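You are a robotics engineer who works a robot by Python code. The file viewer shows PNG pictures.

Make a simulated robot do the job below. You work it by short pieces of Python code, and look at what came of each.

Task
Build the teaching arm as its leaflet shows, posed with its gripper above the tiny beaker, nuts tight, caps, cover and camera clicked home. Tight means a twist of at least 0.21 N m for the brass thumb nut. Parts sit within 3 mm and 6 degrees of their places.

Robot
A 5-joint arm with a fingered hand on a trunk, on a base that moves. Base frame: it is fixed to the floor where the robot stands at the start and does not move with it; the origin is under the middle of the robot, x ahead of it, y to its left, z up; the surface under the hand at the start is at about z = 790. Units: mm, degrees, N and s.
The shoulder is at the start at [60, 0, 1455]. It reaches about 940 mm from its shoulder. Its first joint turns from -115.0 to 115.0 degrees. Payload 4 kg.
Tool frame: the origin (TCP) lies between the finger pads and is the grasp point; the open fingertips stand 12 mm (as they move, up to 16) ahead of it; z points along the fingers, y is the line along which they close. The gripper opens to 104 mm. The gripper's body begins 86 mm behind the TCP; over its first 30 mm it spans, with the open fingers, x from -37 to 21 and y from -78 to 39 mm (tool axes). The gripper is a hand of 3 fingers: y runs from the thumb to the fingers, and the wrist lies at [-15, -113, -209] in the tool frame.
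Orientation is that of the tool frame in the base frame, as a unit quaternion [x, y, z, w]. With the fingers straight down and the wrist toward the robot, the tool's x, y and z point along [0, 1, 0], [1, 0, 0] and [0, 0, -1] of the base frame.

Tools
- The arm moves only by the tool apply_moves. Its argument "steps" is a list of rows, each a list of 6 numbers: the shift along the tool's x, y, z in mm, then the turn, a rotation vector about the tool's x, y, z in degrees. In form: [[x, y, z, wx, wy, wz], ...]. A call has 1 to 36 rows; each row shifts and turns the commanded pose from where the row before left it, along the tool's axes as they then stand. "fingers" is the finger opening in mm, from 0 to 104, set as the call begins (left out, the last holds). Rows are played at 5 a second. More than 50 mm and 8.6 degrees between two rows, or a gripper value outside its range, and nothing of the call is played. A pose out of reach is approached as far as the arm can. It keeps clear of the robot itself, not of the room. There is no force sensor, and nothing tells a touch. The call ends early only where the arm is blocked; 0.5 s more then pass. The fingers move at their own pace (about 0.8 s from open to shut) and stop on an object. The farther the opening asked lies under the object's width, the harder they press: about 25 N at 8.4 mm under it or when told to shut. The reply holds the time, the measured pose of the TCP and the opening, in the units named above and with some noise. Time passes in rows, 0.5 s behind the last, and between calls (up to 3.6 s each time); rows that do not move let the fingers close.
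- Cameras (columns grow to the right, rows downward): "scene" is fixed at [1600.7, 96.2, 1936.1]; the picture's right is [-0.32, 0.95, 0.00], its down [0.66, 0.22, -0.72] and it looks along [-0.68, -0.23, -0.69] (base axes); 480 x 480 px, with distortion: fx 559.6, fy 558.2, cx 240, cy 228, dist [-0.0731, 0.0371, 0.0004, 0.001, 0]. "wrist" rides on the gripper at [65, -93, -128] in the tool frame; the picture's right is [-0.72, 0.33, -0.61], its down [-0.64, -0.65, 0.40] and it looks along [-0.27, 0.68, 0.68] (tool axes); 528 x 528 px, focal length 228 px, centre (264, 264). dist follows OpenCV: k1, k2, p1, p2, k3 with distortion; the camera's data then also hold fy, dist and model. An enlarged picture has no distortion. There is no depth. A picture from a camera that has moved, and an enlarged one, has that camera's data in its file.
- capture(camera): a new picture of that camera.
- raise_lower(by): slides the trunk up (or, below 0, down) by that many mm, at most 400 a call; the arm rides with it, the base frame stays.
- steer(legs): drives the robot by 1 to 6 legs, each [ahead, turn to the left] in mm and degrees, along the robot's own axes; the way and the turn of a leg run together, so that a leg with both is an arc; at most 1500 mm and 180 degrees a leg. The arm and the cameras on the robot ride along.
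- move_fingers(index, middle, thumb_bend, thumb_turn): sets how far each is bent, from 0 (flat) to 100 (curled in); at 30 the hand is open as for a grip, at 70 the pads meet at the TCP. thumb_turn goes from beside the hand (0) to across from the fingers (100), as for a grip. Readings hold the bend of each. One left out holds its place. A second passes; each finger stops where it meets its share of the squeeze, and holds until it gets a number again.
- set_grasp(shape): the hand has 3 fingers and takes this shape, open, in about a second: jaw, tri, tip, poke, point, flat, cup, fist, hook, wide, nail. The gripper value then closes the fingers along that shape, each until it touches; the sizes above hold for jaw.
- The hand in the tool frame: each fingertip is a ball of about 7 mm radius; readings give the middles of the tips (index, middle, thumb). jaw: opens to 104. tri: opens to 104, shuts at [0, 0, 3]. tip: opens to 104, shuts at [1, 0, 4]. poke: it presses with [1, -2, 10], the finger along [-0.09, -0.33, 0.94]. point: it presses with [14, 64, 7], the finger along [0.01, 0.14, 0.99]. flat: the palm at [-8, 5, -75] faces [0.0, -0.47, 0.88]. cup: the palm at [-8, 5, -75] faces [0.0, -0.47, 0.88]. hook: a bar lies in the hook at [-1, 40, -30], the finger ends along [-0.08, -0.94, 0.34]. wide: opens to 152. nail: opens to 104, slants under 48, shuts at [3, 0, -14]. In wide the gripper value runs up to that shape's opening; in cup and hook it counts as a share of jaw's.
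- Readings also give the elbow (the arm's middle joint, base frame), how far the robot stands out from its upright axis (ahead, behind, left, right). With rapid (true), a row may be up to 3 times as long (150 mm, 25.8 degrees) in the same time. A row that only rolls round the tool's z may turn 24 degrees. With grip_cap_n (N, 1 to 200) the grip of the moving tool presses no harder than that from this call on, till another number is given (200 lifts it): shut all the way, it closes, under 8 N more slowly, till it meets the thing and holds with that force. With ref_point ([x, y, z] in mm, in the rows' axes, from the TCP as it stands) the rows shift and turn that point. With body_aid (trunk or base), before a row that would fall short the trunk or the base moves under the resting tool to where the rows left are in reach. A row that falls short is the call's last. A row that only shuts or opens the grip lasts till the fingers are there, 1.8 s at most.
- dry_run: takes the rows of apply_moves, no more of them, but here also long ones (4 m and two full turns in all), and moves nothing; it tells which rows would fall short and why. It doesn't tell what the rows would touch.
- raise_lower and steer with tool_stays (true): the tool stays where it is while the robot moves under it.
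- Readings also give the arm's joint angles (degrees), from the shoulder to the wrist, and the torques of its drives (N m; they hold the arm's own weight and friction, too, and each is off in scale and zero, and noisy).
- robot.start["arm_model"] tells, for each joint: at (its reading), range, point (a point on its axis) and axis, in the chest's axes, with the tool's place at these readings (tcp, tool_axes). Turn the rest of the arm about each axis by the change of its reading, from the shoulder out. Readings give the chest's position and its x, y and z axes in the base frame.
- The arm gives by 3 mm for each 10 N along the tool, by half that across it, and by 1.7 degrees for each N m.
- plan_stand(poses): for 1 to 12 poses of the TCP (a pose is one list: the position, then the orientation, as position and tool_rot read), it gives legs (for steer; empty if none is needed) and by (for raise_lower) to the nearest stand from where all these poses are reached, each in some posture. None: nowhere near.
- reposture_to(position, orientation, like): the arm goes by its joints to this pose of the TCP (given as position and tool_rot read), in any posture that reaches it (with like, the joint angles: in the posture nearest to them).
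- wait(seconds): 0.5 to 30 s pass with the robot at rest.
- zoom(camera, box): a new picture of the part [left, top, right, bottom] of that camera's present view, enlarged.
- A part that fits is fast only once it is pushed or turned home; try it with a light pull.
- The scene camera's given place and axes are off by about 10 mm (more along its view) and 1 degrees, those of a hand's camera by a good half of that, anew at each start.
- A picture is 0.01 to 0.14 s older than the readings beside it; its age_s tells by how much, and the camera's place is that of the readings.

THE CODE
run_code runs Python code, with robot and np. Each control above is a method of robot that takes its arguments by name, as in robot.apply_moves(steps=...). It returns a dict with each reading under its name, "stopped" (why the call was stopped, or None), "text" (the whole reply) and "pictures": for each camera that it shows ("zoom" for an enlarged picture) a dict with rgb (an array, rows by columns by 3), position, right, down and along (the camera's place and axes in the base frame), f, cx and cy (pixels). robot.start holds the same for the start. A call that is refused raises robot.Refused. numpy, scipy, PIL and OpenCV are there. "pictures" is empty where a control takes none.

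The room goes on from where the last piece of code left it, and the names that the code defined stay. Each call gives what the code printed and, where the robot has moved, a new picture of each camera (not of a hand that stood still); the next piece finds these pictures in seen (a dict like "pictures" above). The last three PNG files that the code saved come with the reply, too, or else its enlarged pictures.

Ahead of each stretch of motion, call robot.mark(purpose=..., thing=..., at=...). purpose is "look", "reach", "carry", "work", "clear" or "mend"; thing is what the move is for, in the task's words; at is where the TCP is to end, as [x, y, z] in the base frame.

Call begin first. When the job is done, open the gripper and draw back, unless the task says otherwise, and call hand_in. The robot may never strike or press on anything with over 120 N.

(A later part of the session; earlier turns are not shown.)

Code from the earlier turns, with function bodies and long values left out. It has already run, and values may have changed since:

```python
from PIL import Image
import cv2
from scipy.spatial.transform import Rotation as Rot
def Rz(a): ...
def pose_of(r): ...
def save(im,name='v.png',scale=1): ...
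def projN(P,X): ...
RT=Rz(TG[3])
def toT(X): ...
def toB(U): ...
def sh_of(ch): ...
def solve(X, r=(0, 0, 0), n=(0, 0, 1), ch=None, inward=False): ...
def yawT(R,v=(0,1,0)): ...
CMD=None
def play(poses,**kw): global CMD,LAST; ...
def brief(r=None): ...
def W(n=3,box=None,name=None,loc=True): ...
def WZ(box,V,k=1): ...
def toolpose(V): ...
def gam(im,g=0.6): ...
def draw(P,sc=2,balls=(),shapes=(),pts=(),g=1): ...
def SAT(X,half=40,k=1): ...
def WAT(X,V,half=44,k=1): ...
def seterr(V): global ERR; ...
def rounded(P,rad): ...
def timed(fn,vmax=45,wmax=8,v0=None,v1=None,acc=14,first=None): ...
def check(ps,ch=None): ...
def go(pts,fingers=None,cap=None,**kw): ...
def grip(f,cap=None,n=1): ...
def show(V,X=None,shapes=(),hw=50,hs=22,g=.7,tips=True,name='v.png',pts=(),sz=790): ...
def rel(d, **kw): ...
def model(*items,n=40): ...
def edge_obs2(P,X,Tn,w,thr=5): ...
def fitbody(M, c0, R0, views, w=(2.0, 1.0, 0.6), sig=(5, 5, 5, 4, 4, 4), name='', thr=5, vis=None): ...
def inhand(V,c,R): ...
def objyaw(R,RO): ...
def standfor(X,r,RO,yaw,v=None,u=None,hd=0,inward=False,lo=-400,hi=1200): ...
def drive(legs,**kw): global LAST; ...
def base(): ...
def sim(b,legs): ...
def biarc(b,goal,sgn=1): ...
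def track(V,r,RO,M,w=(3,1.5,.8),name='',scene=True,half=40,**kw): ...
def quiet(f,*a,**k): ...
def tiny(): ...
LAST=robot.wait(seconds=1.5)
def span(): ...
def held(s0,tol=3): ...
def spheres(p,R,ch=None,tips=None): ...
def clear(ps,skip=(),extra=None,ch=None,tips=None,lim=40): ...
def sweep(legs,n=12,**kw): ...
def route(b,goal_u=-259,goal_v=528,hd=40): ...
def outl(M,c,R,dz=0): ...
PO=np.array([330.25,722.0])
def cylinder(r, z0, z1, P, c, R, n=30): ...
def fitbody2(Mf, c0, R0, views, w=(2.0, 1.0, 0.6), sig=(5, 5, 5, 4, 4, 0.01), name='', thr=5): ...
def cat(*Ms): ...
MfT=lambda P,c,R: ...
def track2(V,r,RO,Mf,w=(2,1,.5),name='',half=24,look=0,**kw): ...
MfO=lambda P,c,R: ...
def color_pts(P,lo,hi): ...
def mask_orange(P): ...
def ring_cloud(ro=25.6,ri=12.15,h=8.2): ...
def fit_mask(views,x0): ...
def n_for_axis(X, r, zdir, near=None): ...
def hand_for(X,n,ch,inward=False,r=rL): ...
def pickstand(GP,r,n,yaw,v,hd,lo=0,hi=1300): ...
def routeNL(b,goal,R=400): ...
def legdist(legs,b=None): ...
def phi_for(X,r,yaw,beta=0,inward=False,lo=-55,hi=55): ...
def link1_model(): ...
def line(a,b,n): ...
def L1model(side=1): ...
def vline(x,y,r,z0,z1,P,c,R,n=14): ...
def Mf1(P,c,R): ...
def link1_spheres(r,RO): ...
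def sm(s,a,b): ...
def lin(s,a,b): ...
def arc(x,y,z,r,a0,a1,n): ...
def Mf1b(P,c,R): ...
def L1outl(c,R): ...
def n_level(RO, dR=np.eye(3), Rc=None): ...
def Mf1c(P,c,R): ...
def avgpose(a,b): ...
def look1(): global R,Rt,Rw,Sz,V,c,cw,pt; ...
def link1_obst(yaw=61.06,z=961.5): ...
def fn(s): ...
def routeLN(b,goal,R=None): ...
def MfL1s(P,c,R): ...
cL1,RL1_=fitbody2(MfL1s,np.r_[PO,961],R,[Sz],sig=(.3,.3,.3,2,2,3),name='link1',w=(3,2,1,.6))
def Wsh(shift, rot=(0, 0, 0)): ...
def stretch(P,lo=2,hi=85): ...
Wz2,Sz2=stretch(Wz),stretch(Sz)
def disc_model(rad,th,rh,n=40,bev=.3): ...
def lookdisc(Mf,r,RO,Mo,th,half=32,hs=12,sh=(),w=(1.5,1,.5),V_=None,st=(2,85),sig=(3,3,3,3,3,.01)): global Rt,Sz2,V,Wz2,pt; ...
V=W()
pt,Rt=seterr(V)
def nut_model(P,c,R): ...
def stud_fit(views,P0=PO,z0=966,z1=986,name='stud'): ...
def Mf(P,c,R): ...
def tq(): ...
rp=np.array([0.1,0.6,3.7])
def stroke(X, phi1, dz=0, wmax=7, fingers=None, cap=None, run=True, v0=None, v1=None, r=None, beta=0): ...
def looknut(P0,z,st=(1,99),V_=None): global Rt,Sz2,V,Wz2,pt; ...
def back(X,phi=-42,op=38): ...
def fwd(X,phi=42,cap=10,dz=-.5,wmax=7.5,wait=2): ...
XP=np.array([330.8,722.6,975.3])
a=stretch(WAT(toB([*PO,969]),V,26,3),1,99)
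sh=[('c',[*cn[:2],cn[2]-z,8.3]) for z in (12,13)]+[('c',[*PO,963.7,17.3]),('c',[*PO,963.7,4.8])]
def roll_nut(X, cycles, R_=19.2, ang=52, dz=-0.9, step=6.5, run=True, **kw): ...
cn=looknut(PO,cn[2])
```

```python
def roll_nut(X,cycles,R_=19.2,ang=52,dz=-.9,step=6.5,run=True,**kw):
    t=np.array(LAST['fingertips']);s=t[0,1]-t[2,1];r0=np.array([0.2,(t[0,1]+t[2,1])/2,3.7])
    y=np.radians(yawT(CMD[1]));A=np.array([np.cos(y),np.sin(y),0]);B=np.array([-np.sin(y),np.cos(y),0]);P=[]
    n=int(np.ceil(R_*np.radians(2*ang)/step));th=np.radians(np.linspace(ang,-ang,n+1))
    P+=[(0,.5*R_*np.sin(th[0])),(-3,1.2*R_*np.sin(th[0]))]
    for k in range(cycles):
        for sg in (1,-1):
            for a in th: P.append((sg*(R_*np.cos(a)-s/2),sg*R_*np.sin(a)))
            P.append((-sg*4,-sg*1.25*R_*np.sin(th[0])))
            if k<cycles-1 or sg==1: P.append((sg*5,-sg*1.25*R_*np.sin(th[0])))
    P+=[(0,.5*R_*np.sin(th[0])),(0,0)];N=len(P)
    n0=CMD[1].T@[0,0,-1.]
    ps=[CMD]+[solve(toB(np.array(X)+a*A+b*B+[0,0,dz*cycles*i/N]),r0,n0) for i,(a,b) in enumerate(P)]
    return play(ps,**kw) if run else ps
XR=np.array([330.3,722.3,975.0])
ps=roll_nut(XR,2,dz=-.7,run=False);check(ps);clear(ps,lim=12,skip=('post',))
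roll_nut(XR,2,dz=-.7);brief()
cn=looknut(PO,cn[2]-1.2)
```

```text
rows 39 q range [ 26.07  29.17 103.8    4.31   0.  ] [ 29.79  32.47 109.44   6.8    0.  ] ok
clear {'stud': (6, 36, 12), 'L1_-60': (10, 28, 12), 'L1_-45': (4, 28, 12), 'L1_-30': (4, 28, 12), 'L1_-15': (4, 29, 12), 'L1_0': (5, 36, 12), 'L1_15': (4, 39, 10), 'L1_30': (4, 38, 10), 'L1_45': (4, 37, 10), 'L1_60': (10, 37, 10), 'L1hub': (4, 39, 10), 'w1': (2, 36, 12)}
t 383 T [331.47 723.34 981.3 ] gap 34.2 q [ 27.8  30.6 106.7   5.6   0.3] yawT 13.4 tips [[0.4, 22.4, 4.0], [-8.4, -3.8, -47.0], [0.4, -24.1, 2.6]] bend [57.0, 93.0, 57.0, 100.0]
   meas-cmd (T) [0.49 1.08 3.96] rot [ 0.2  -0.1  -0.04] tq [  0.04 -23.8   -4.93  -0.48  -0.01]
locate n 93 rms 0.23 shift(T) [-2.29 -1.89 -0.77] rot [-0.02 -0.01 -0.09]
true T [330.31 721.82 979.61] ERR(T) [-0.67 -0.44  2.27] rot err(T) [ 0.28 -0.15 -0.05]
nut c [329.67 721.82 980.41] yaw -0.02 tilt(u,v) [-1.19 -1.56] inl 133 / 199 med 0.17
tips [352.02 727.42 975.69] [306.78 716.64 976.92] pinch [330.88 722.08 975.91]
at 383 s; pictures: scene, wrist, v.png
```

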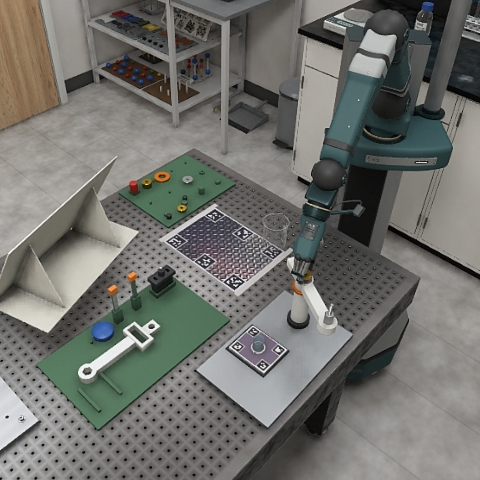

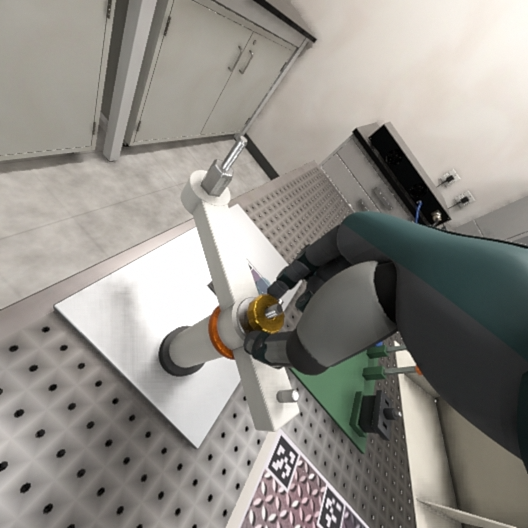

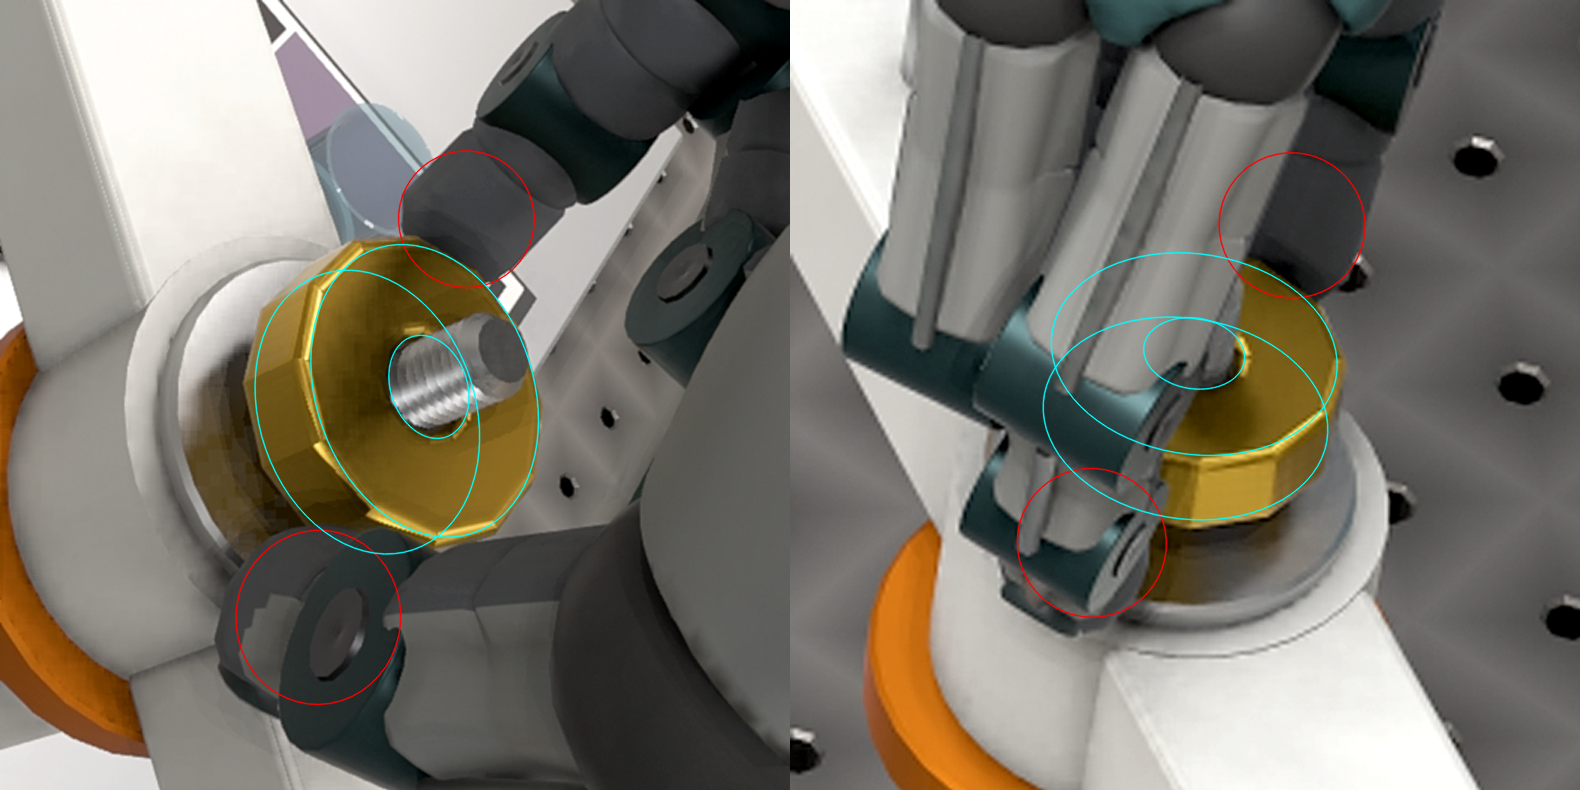

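```python
def facet(Pw,cn,z=-4.5):
    # phase of the 12-gon (deg, mod 30) from the facet edges in a side-on picture
    o=toT(Pw['position'])-cn;a0=np.degrees(np.arctan2(o[1],o[0]));A=np.arange(a0-55,a0+55,.25);g=cv2.GaussianBlur(Pw['rgb'].astype(np.float32).sum(2),(0,0),.8);prof=0
    for zz in np.linspace(-7,-2,8):
        uv=projN(Pw,toB(cn+np.c_[14.4*np.cos(np.radians(A)),14.4*np.sin(np.radians(A)),0*A+zz]));prof=prof+cv2.remap(g,uv[:,0:1].astype(np.float32)-.5,uv[:,1:2].astype(np.float32)-.5,cv2.INTER_LINEAR)[:,0]
    d=np.abs(np.gradient(prof))**1.5;return (np.degrees(np.angle((d*np.exp(1j*np.radians(A*12))).sum()))/12)%30
XP=np.array([330.8,722.6,974.8])
back(XP);cn=looknut(PO,980.4);print('phase',facet(Wz2,cn))
fwd(XP+[0,0,-.5],dz=-.4,cap=14);print('end of stroke: span %.1f'%span(),'tq',tq(),(pose_of(LAST)[0]-CMD[0])@RT,LAST['fingertips'])
cn2=looknut(PO,cn[2]);A_=np.array(Image.open('v.png'));
back(XP+[0,0,-.3]);cn=looknut(PO,cn[2]);print('phase',facet(Wz2,cn))
save(np.vstack([A_,np.array(Image.open('v.png'))]))
```

```text
locate n 31 rms 0.49 shift(T) [-3.42 -2.79 -1.37] rot [-0.01  0.14  0.08]
true T [325.94 722.85 979.82] ERR(T) [-2.5  -0.48  2.2 ] rot err(T) [ 0.22 -0.06  0.18]
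nut c [329.87 721.82 980.44] yaw -0.00 tilt(u,v) [-1.52 -0.26] inl 160 / 232 med 0.15
tips [341.27 743.75 977.6 ] [313.34 699.05 977.02] pinch [328.31 722.14 977.  ]
phase 10.22064250655364
end of stroke: span 36.8 tq [ -1.24 -20.5   -3.24  -0.38   0.01] [0.82 1.7  2.42] [[-0.1, 18.0, 4.3], [-8.5, -2.8, -58.9], [-0.2, -18.8, 3.8]]
locate n 80 rms 0.24 shift(T) [-1.08 -1.66 -0.21] rot [-0.08 -0.14 -0.02]
true T [328.09 719.73 979.99] ERR(T) [-0.9  -0.97  3.41] rot err(T) [ 0.12 -0.09  0.3 ]
nut c [329.9  721.74 980.25] yaw 0.01 tilt(u,v) [ 2.45 -0.25] inl 124 / 197 med 0.16
tips [345.06 713.11 976.74] [313.04 731.26 977.03] pinch [329.89 721.64 977.31]
locate n 31 rms 0.56 shift(T) [-3.8  -2.23 -0.59] rot [0.02 0.21 0.05]
true T [325.25 722.5  980.51] ERR(T) [-3.18 -0.83  3.19] rot err(T) [ 0.34 -0.34  0.16]
nut c [329.82 721.66 980.17] yaw 0.00 tilt(u,v) [-1.69  0.21] inl 178 / 240 med 0.15
tips [340.69 743.47 977.77] [313.27 699.38 978.16] pinch [327.64 721.79 977.7 ]
phase 9.723342838901994
at 395 s; pictures: scene, wrist, v.png
```

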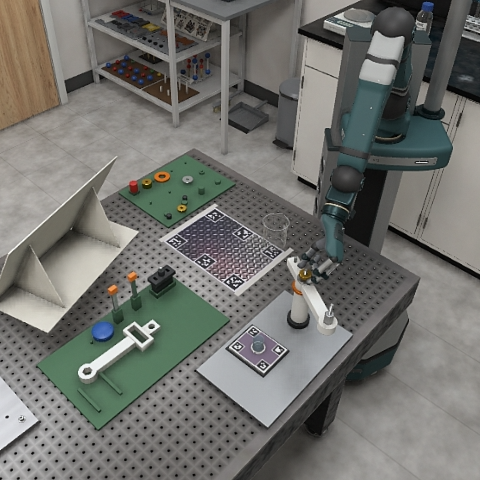

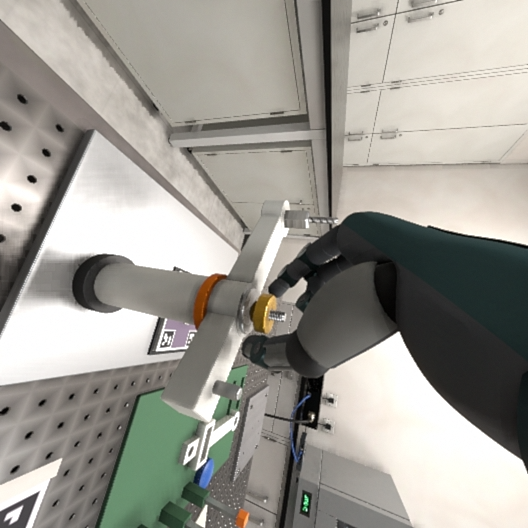

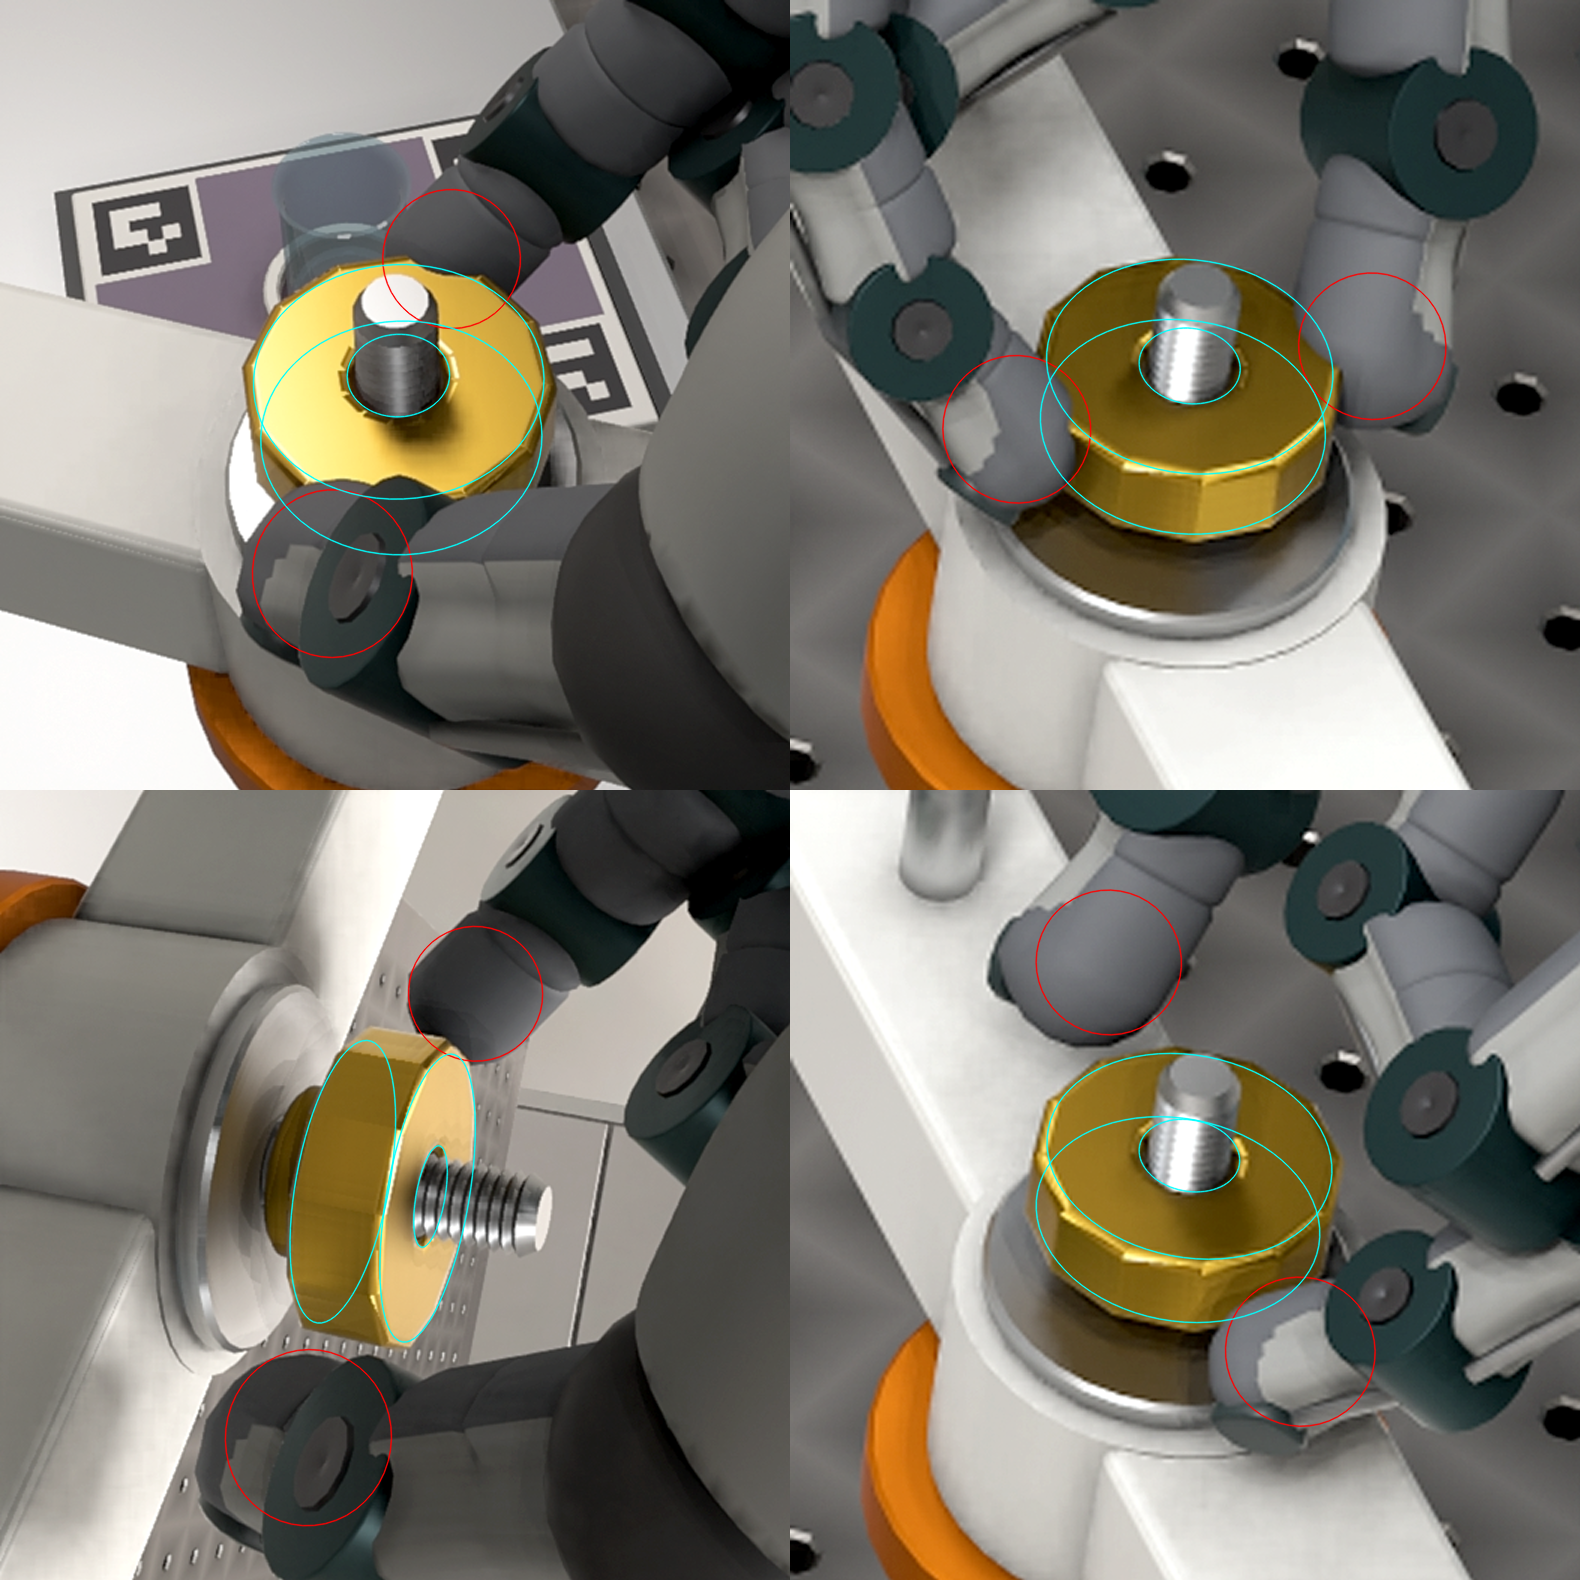

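```python
print(base(),LAST['chest position'])
def recentre(P0,cn,gain=.8):
    true=toT(pt+Rt@rp);cmd=toT(CMD[0]+CMD[1]@rp);return cmd+gain*(np.r_[P0,cn[2]-5.0]-true)
def cycle(P0,cn,cap,phi=42,phib=-42,wmax=7.5):
    X=recentre(P0,cn,1.0);n0=CMD[1].T@[0,0,-1.]
    p1=solve(toB(X),rp,n0);d=np.linalg.norm(p1[0]-CMD[0])
    if d>1.3: play([CMD,p1])
    else: X=toT(CMD[0]+CMD[1]@rp)
    y0=yawT(CMD[1]);fwd(X+[-.5,.3,-.3],phi=phi,dz=-.3,cap=cap,wmax=wmax)
    print('shift %.1f turned %.0f span %.1f'%(d,yawT(CMD[1])-y0,span()),'tq',tq(),'dev',(pose_of(LAST)[0]-CMD[0])@RT,np.degrees(Rot.from_matrix(pose_of(LAST)[1]@CMD[1].T).as_rotvec())@RT)
    back(X+[0,0,-.3],phi=phib);c2=quiet(looknut,P0,cn[2]);ph=facet(Wz2,c2)
    print('   nut z %.2f (%.2f) phase %.1f pinch'%(c2[2],c2[2]-cn[2],ph),toT(pt+Rt@rp));return c2,ph
PS=np.array([329.95,721.85]);ph=9.7
for i in range(4):
    c2,ph2=cycle(PS,cn,14);dz=c2[2]-cn[2];dph=(ph2-ph+15)%30-15;cn,ph=c2,ph2
    if dz>-.1 or abs(dph)>7: break
```

```text
[-278.66  529.36   41.59] [50.9, 45.5, 1150.7]
shift 3.4 turned -89 span 38.2 tq [ -0.78 -23.5   -4.48  -0.9    0.05] dev [-0.1   1.29  2.25] [ 0.12  0.03 -0.01]
   nut z 979.79 (-0.38) phase 10.2 pinch [330.8  722.17 975.14]
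shift 1.0 turned -89 span 36.9 tq [ -1.81 -20.73  -4.24  -0.57   0.07] dev [-0.12  1.83  2.55] [ 0.24 -0.    0.11]
   nut z 979.46 (-0.33) phase 10.6 pinch [330.46 722.26 974.53]
shift 0.7 turned -89 span 36.5 tq [ -1.61 -23.67  -4.14  -0.94  -0.01] dev [-1.42  1.05  3.85] [0.27 0.02 0.01]
   nut z 979.15 (-0.31) phase 12.3 pinch [328.93 721.78 975.12]
shift 1.4 turned -89 span 36.1 tq [ -0.68 -22.91  -4.72  -1.13   0.12] dev [-2.04  1.58  4.12] [ 0.34 -0.06  0.01]
   nut z 978.94 (-0.21) phase 13.2 pinch [329.71 722.43 973.92]
at 435 s; pictures: scene, wrist, v.png
```

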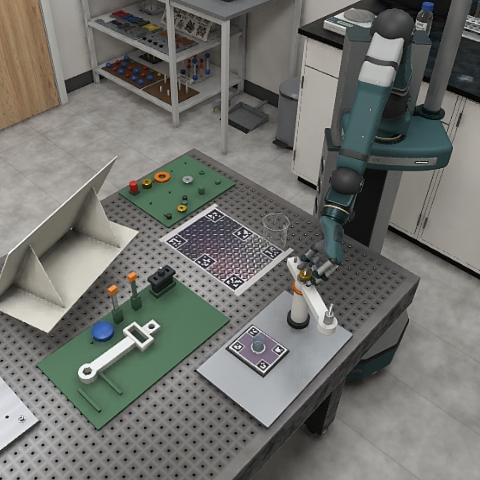

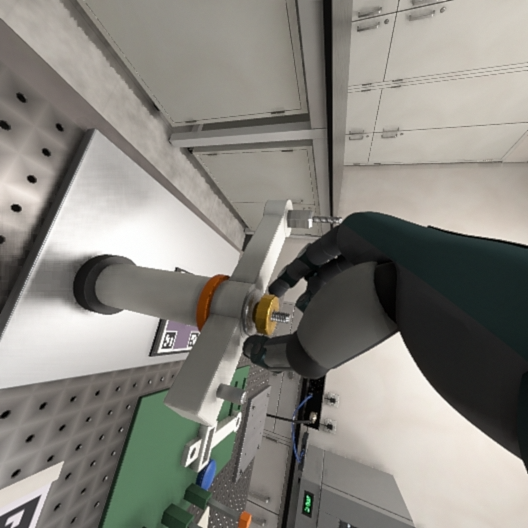

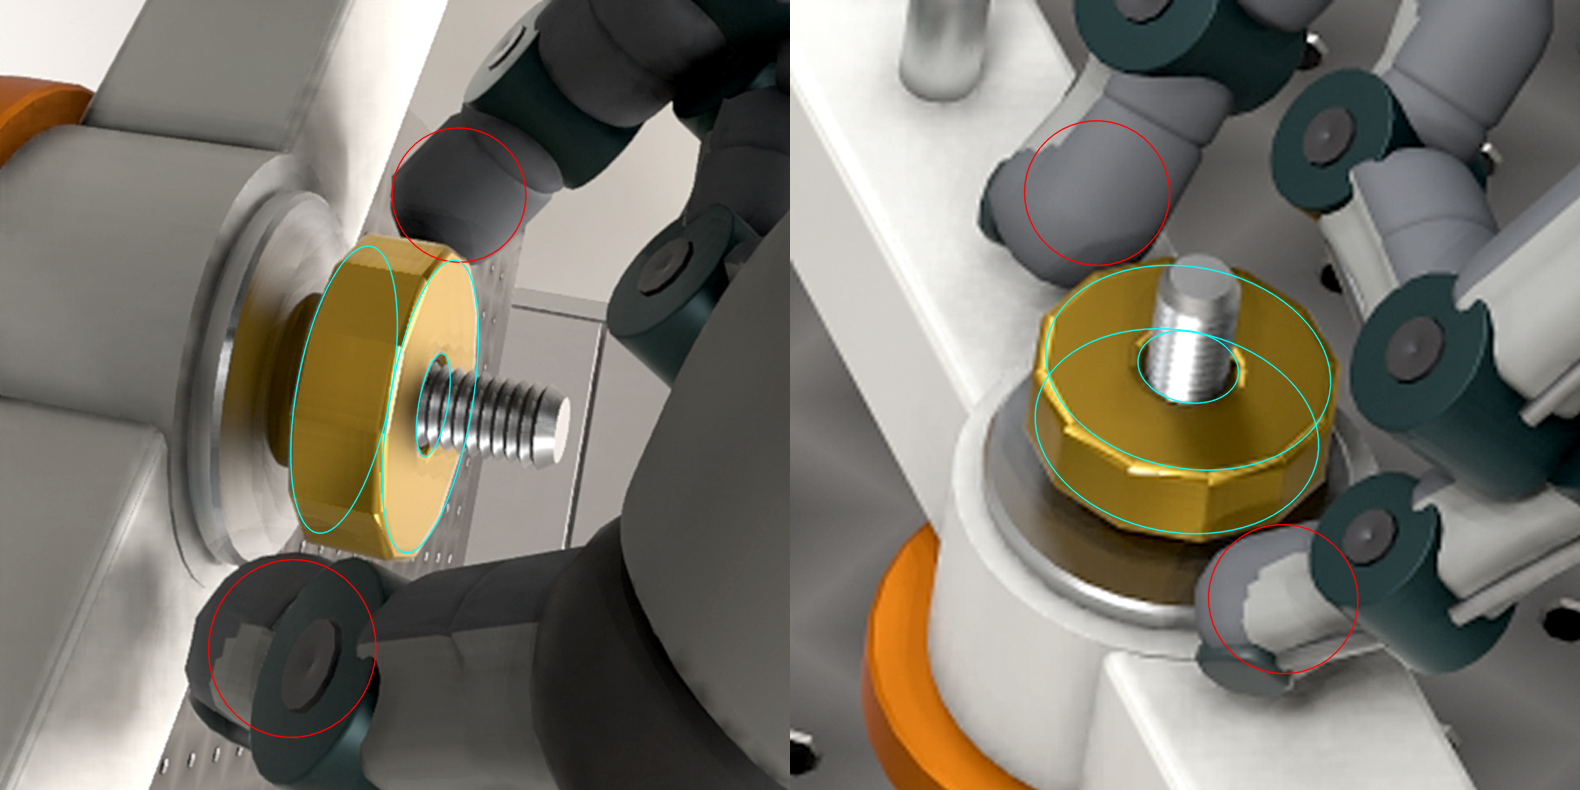

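```python
def link1_now(name='link1',show_=False):
    global cL1,RL1_
    Sz=SAT(toB(np.r_[PO,961]+Rz(61)@[30,0,0]),48,2)
    def Mf(P,c,R): return cat(arc(129.3,0,0,21,-130,130,40),vline(129.3,0,3.9,34,54,P,c,R),vline(129.3,0,21,-21,-2,P,c,R,10),line([42,13.6,-.4],[108,13.6,-.4],30),line([-42,13.6,-.4],[-72,13.6,-.4],20),line([-74.2,-12,-.4],[-74.2,12,-.4],12),arc(129.3,0,57.8,3.6,0,360,16),arc(-57.7,0,15.8,3,0,360,12))
    cL1,RL1_=fitbody2(Mf,np.r_[330.0,721.85,961],RL1_,[Sz],sig=(.1,.1,.1,2,2,3),name=name,w=(4,3,2,1,.6))
    if show_: save(draw(Sz,2,(),L1outl(cL1,RL1_),g=.8),'l1.png')
link1_now()
tq0=tq();print('free',tq0)
X=recentre(PS,cn,1.0);print(X-toT(CMD[0]+CMD[1]@rp))
X=toT(CMD[0]+CMD[1]@rp)
log=[]
for ph_ in (-14,14,42):
    ps=stroke(X+[0,0,-.2],ph_,wmax=6,run=False);play(([CMD]*2 if ph_==-14 else [])+ps,fingers=0,grip_cap_n=25)
    Pw=stretch(WAT(toB(cn+[0,0,-4]),W(),50,2),1,99)
    print(ph_,'yaw %.1f'%yawT(CMD[1]),'span %.1f'%span(),'tq',tq(),'phase %.1f'%facet(Pw,cn),LAST['fingertips'][0],LAST['fingertips'][2])
    log.append(draw(Pw,1,g=.8))
    if span()<28: break
save(np.hstack(log));link1_now()
```

```text
link1 c [330.04 721.82 960.8 ] yaw 61.11 tilt(u,v) [0.12 1.41] inl 115 / 158 med 0.12
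free [ -0.7  -21.84  -4.84  -0.67   0.03]
[ 0.24 -0.58  0.02]
locate n 74 rms 0.40 shift(T) [-1.18 -3.5  -1.64] rot [ 0.01  0.05 -0.19]
-14 yaw 32.7 span 36.2 tq [ -0.81 -23.92  -5.03  -0.68   0.17] phase 14.6 [0.4, 17.4, 3.9] [-0.7, -18.8, 3.1]
locate n 104 rms 0.20 shift(T) [-3.73 -1.74 -0.98] rot [ 0.    0.03 -0.11]
14 yaw -5.6 span 35.9 tq [ -0.58 -25.8   -5.79  -1.04   0.08] phase 11.2 [0.4, 17.4, 3.9] [0.1, -18.5, 2.6]
locate n 80 rms 0.26 shift(T) [-1.37 -1.5  -0.85] rot [-0.12 -0.15 -0.16]
42 yaw -30.5 span 35.8 tq [ -0.19 -25.14  -5.79  -1.35   0.06] phase 27.6 [0.2, 16.9, 4.6] [-0.3, -18.9, 2.0]
link1 c [330.02 721.47 960.96] yaw 61.29 tilt(u,v) [0.49 1.53] inl 98 / 141 med 0.14
at 442 s; pictures: scene, wrist, v.png
```

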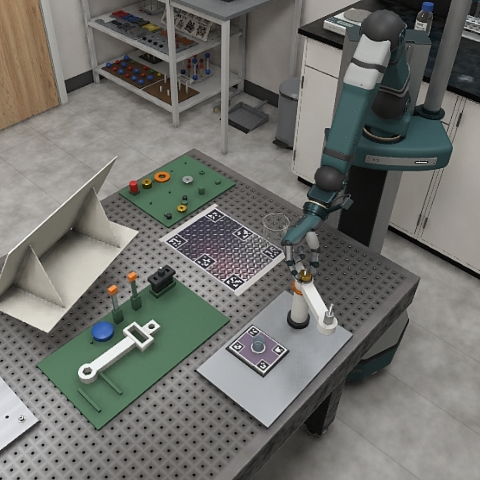

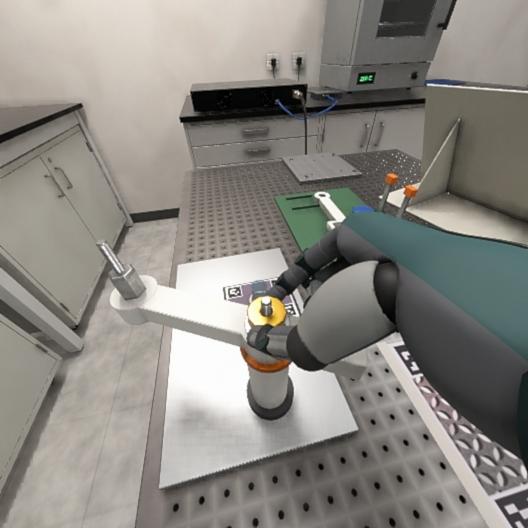

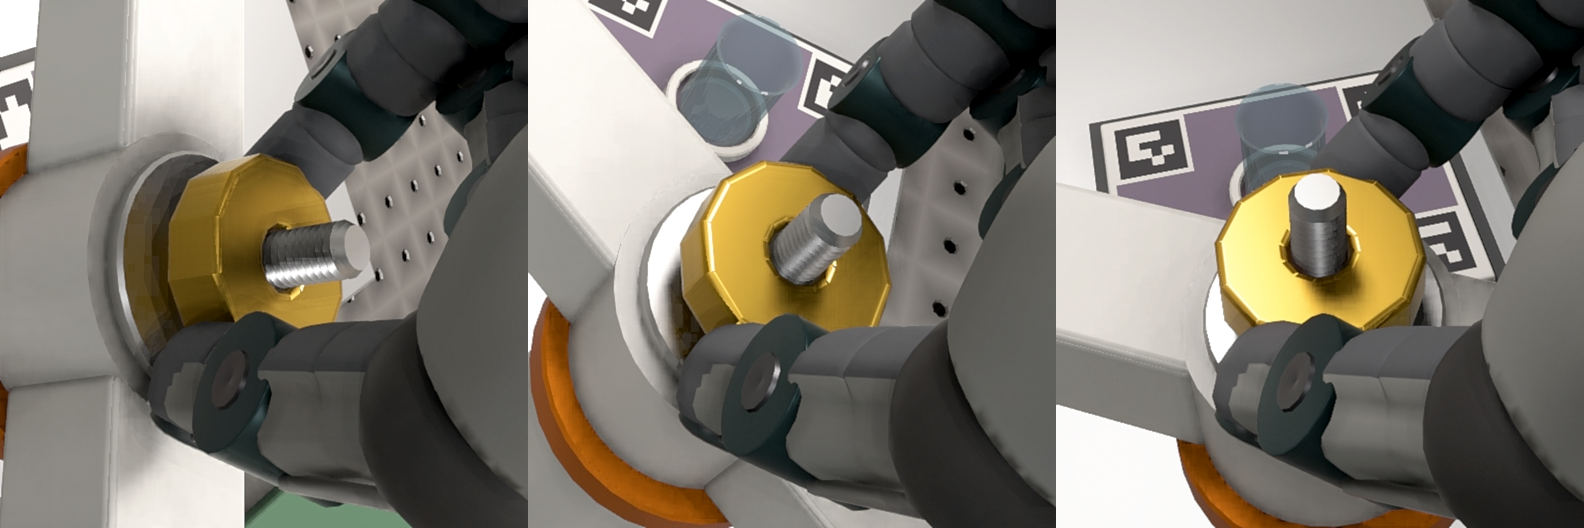

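```python
back(X+[0,-.4,-.2]);c2=looknut(PS,cn[2]);ph2=facet(Wz2,c2);print(c2[2]-cn[2],ph2,ph);cn,ph=c2,ph2
link1_now()
a=stretch(WAT(toB([*PO,964]),V,36,3),1,99)
b=WAT(toB(np.r_[PO,945]),V,90,2)
save(np.hstack([draw(a,1.5,g=.6)[:790,:790],draw(b,1.5,g=.7)[:790,:790]]))
```

```text
locate n 31 rms 0.46 shift(T) [-3.17 -3.37 -1.4 ] rot [ 0.03  0.19 -0.07]
true T [327.58 722.23 976.6 ] ERR(T) [-4.18 -0.84  4.18] rot err(T) [ 0.03 -0.14  0.37]
nut c [329.92 721.74 978.57] yaw -0.00 tilt(u,v) [-1.9  -0.06] inl 184 / 235 med 0.13
tips [342.55 742.77 973.69] [315.29 698.01 974.12] pinch [329.96 721.51 973.78]
-0.36763390269095453 9.879924671338154 13.196622008045251
link1 c [330.04 721.83 960.81] yaw 61.09 tilt(u,v) [0.13 1.38] inl 110 / 157 med 0.12
at 447 s; pictures: scene, wrist, v.png
```

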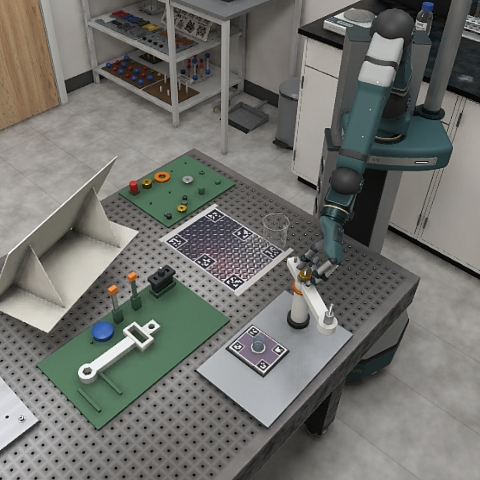

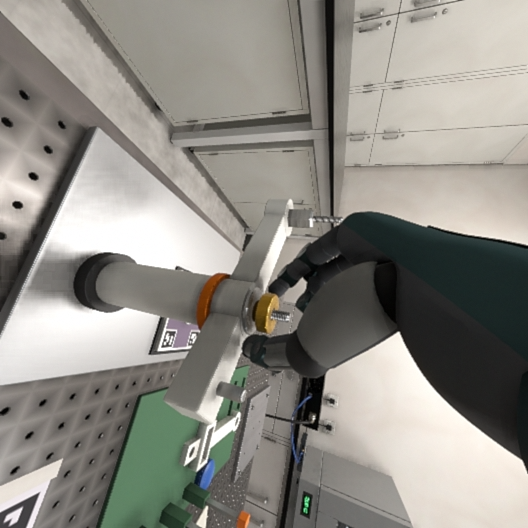

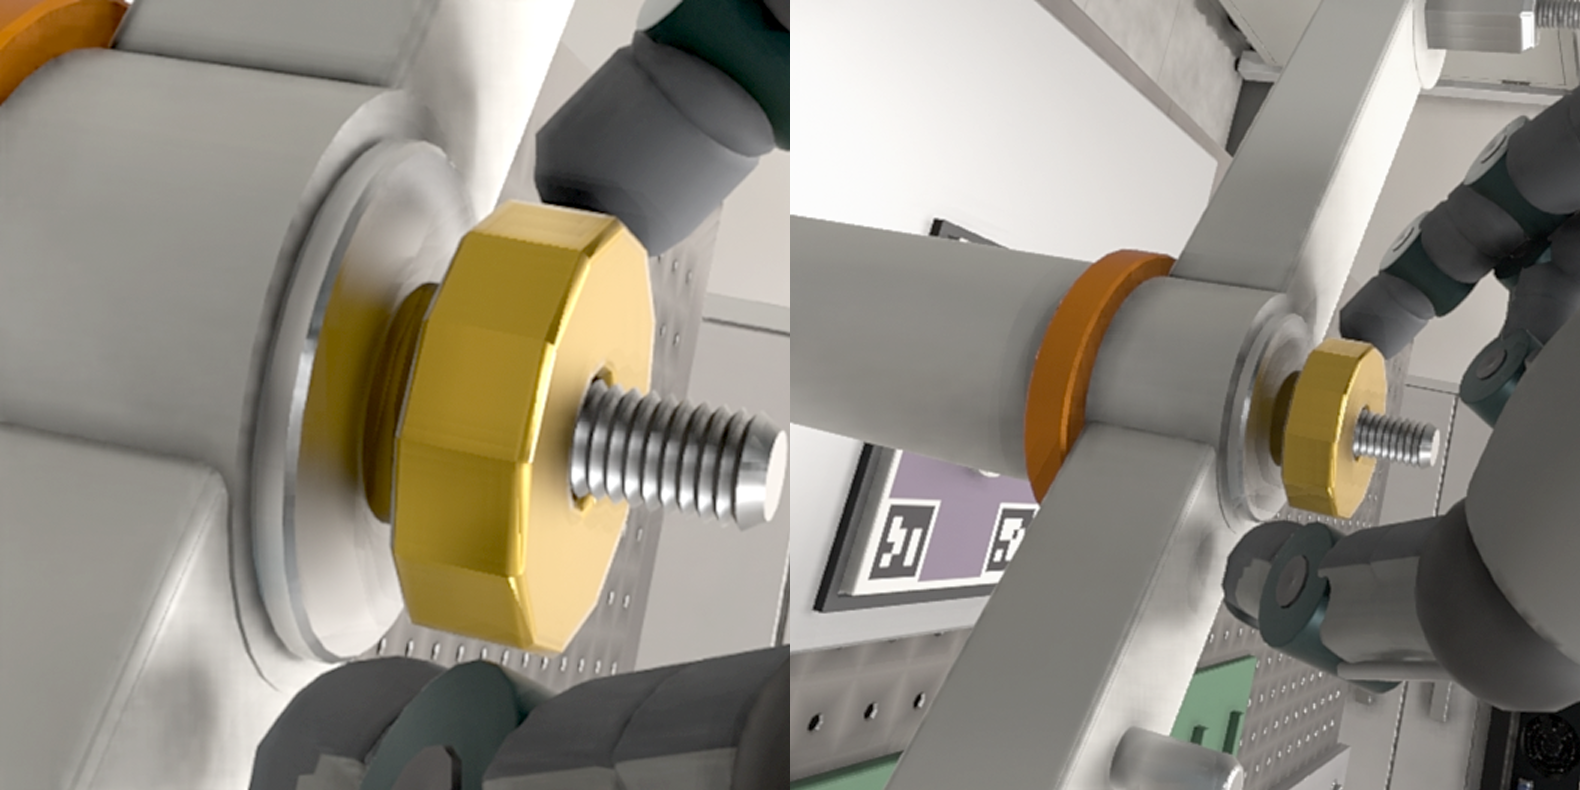

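```python
for i in range(3):
    c2,ph2=cycle(PS,cn,25,wmax=7);dz=c2[2]-cn[2];dph=(ph2-ph+15)%30-15;cn,ph=c2,ph2;link1_now()
    if dz>-.17 or abs(dph)>6: break
```

```text
shift 0.4 turned -89 span 35.7 tq [ -0.98 -26.    -6.16  -1.74   0.31] dev [-2.55  1.65  4.02] [ 0.33  0.41 -0.06]
   nut z 978.19 (-0.38) phase 9.8 pinch [330.14 722.08 974.22]
link1 c [329.99 721.84 960.56] yaw 60.97 tilt(u,v) [0.23 1.08] inl 113 / 156 med 0.13
shift 1.1 turned -89 span 34.7 tq [ -0.35 -24.96  -5.06  -1.44   0.2 ] dev [-1.43  1.59  4.02] [ 0.32 -0.07 -0.19]
   nut z 977.90 (-0.29) phase 9.4 pinch [329.47 721.59 974.56]
link1 c [330.   721.71 960.4 ] yaw 60.69 tilt(u,v) [0.19 0.32] inl 109 / 154 med 0.13
shift 1.7 turned -89 span 28.5 tq [ -0.13 -17.72  -3.29  -0.07  -0.08] dev [-1.75  0.19  9.38] [ 0.19 -0.05  0.01]
   nut z 977.61 (-0.29) phase 11.2 pinch [329.6  722.42 971.53]
link1 c [330.   721.64 960.34] yaw 59.22 tilt(u,v) [-0.01  0.17] inl 110 / 155 med 0.14
at 477 s; pictures: scene, wrist, v.png
```

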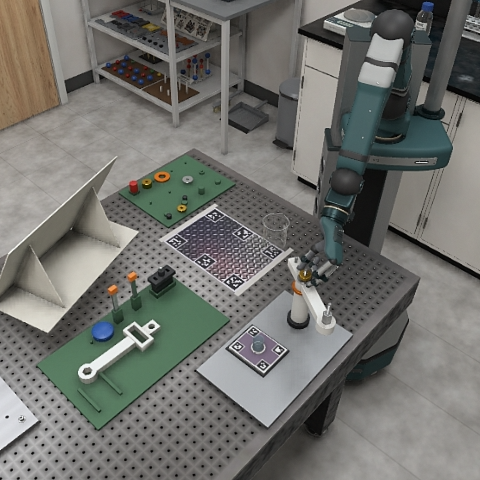

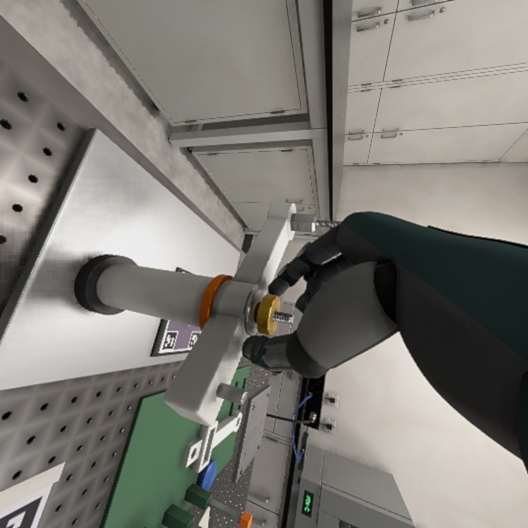

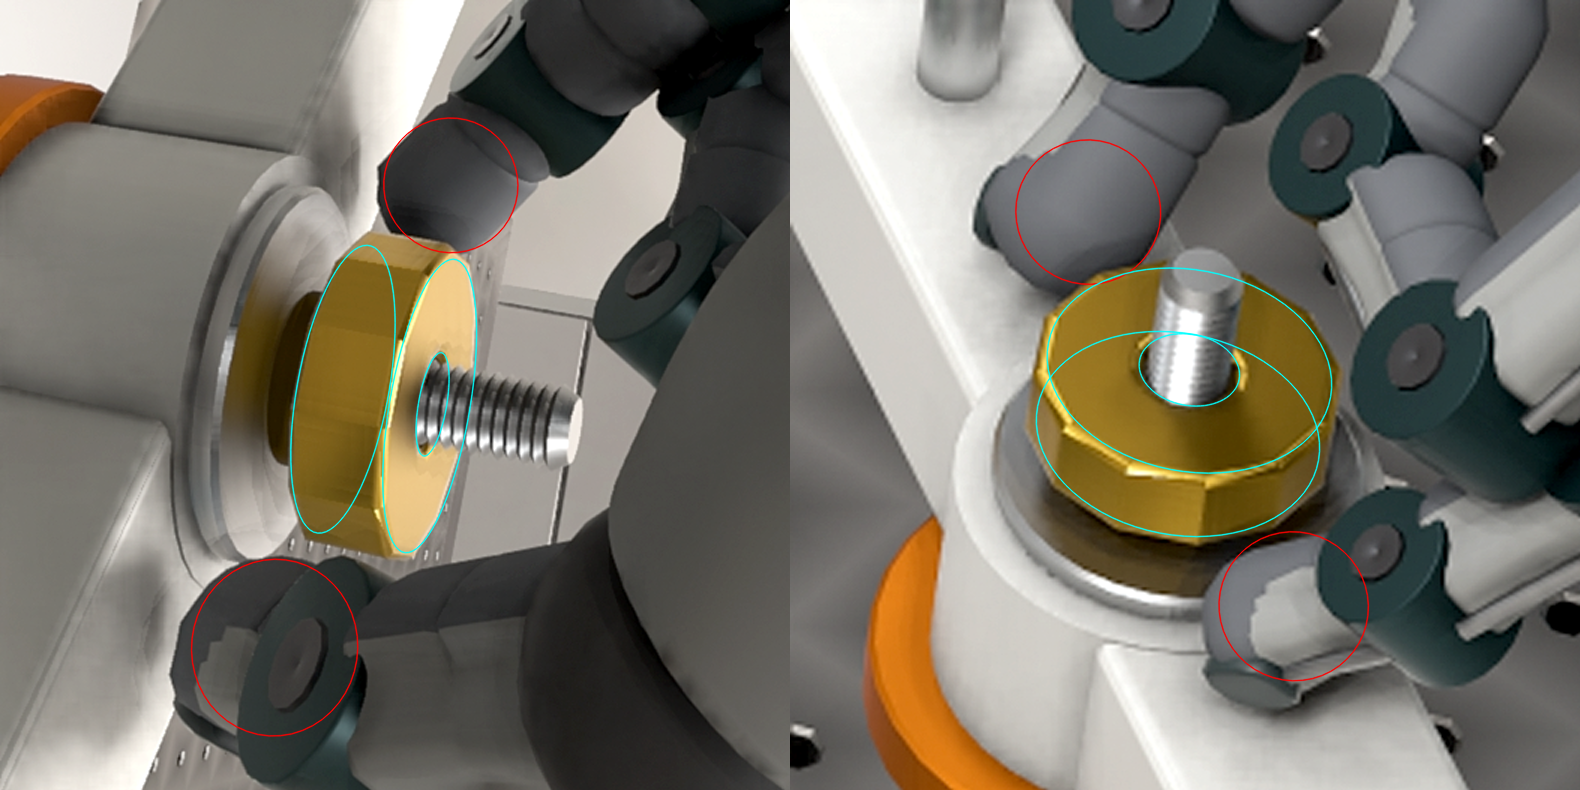

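```python
def brass(P):
    a=P['rgb'].astype(np.float32)+1;return cv2.GaussianBlur((a[...,0]+a[...,1]-2*a[...,2])/(a[...,0]+a[...,1]+20),(0,0),.7)
def phase2(views,cn):
    out=[];tot=0
    for P in views:
        o=toT(P['position'])-cn;a0=np.degrees(np.arctan2(o[1],o[0]));A=np.radians(np.arange(a0+105,a0+255,1.));rr=np.arange(12,17,.05);g=brass(P)
        X=cn+np.stack([np.outer(np.cos(A),rr),np.outer(np.sin(A),rr),np.full((len(A),len(rr)),-.4)],-1)
        uv=projN(P,toB(X.reshape(-1,3))).reshape(len(A),len(rr),2).astype(np.float32)-.5
        I=cv2.remap(g,uv[...,0],uv[...,1],cv2.INTER_LINEAR);d=-np.gradient(I,axis=1);k=d.argmax(1);r=rr[k];ok=(I[:,5]>.45)&(I[:,-5]<.25)&(np.abs(r-np.median(r))<1.0)
        if ok.sum()<45: out.append(None);continue
        M=np.c_[np.cos(12*A),np.sin(12*A),np.ones_like(A),np.cos(A),np.sin(A)][ok];x=np.linalg.lstsq(M,r[ok],rcond=None)[0]
        z=complex(x[0],x[1]);out.append((round(np.degrees(np.angle(z))/12%30,1),round(abs(z),2),int(ok.sum())));tot+=z*ok.sum()
    return np.degrees(np.angle(tot))/12%30,out
Wn=WAT(toB(cn+[0,0,-4]),V,50,2);Sn=SAT(toB(cn+[0,0,-4]),16,2)
print(phase2([Wn,Sn],cn),facet(Wz2,cn),facet(Sz2,cn))
tiny()
```

```text
(np.float64(15.320590953542583), [None, (np.float64(15.3), 0.17, 112)]) 11.236284823368381 13.45868846508768
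at 477 s; pictures: none.png
```

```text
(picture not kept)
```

```python
def tighten(X,cn,phis,cap=200):
    log=[];first=True
    Sn=SAT(toB(cn+[0,0,-4]),16,2);print('start yaw %.1f'%yawT(CMD[1]),phase2([Sn],cn)[1],'%.1f'%facet(stretch(Sn,1,99),cn),tq());log.append(draw(Sn,.82,g=.8))
    for ph_ in phis:
        ps=stroke(X,ph_,wmax=6,run=False,v0=30,v1=25);play(([CMD]*2 if first else [])+ps,fingers=0,grip_cap_n=cap);first=False
        Sn=SAT(toB(cn+[0,0,-4]),16,2);log.append(draw(Sn,.82,g=.8))
        print(ph_,'yaw %.1f'%yawT(CMD[1]),'span %.1f'%span(),'tq',tq(),phase2([Sn],cn)[1],'%.1f'%facet(stretch(Sn,1,99),cn),'dev',((pose_of(LAST)[0]-CMD[0])@RT).round(1),LAST['fingertips'][0],LAST['fingertips'][2])
        if span()<31: break
    while len(log)%4: log.append(0*log[0])
    save(np.vstack([np.hstack(log[i:i+4]) for i in range(0,len(log),4)]))
X=toT(CMD[0]+CMD[1]@rp)
tighten(X+[0,0,-.3],cn,[-27,-16,-7,2]);link1_now()
```

```text
start yaw 58.7 [(np.float64(15.4), 0.17, 112)] 13.4 [ -0.01 -23.27  -4.47  -0.68   0.07]
-27 yaw 47.2 span 29.7 tq [  1.21 -17.66  -3.89  -0.17  -0.21] [None] 21.9 dev [-3.3  1.8  7. ] [1.3, 13.8, 3.5] [-3.6, -15.9, 1.9]
link1 c [330.   721.65 960.32] yaw 59.21 tilt(u,v) [0.08 0.13] inl 124 / 158 med 0.13
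at 479 s; pictures: scene, wrist, v.png
```

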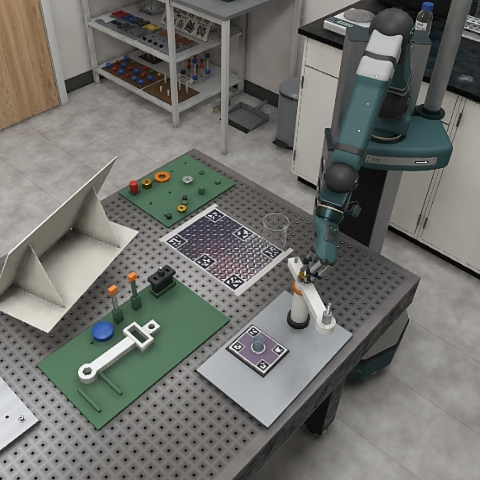

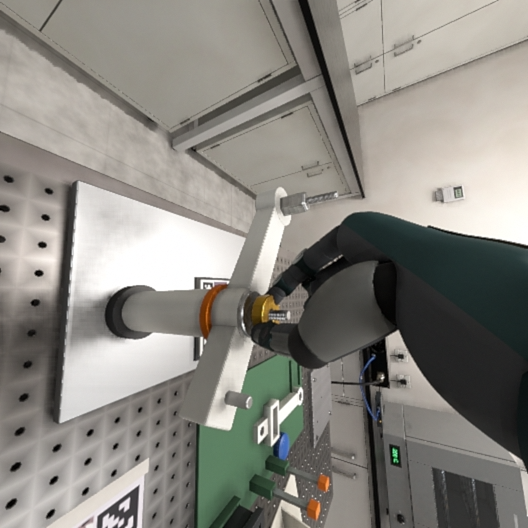

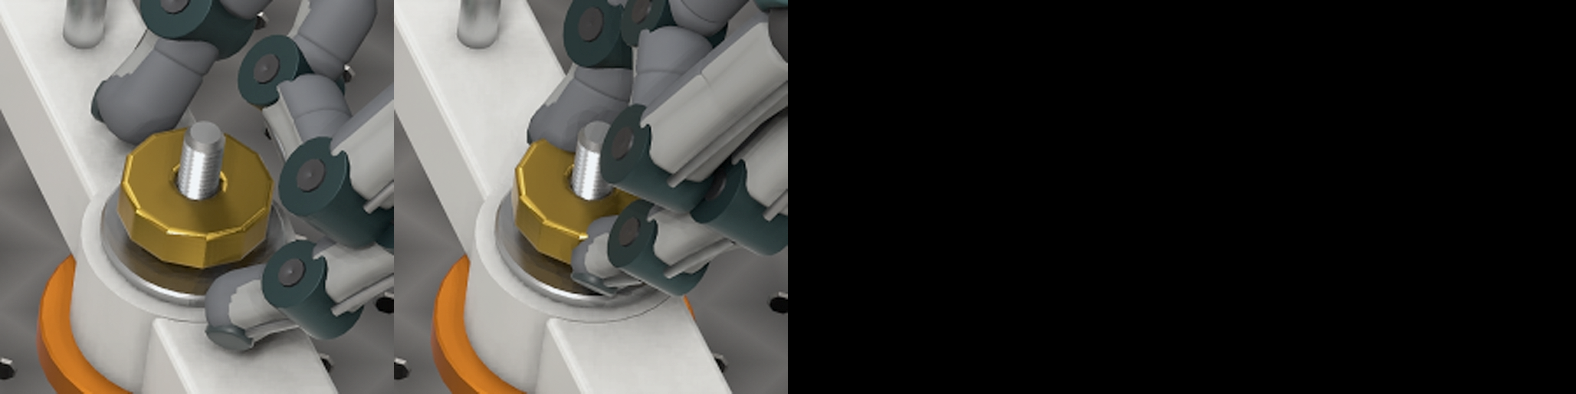

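```python
back(X+[0,0,.3],phi=-22);brief()
cn=looknut(PS,977.6);print(facet(Wz2,cn),phase2([SAT(toB(cn+[0,0,-4]),16,2)],cn))
```

```text
t 481 T [331.09 724.48 975.9 ] gap 39.0 q [ 25.5  29.9 110.9  -3.3 -33.7] yawT 42.2 tips [[0.5, 26.1, 3.9], [-9.2, -4.4, -46.9], [0.0, -27.2, 3.1]] bend [55.0, 93.0, 55.0, 100.0]
   meas-cmd (T) [-2.21  1.33  5.09] rot [ 0.22 -0.15  0.04] tq [  0.38 -22.37  -5.32  -0.55  -0.03]
locate n 51 rms 0.74 shift(T) [-1.65 -2.75 -0.76] rot [ 0.02 -0.05 -0.01]
true T [328.65 722.35 975.81] ERR(T) [-4.64 -0.8   5.01] rot err(T) [ 0.21 -0.23  0.14]
nut c [329.82 722.   977.4 ] yaw 0.01 tilt(u,v) [-1.09  0.77] inl 143 / 190 med 0.15
tips [348.65 739.18 972.15] [309.32 703.2  972.79] pinch [329.98 721.81 972.35]
29.77736486722734 (np.float64(0.01468349447877519), [(np.float64(0.0), 0.23, 54)])
at 481 s; pictures: scene, wrist, v.png
```

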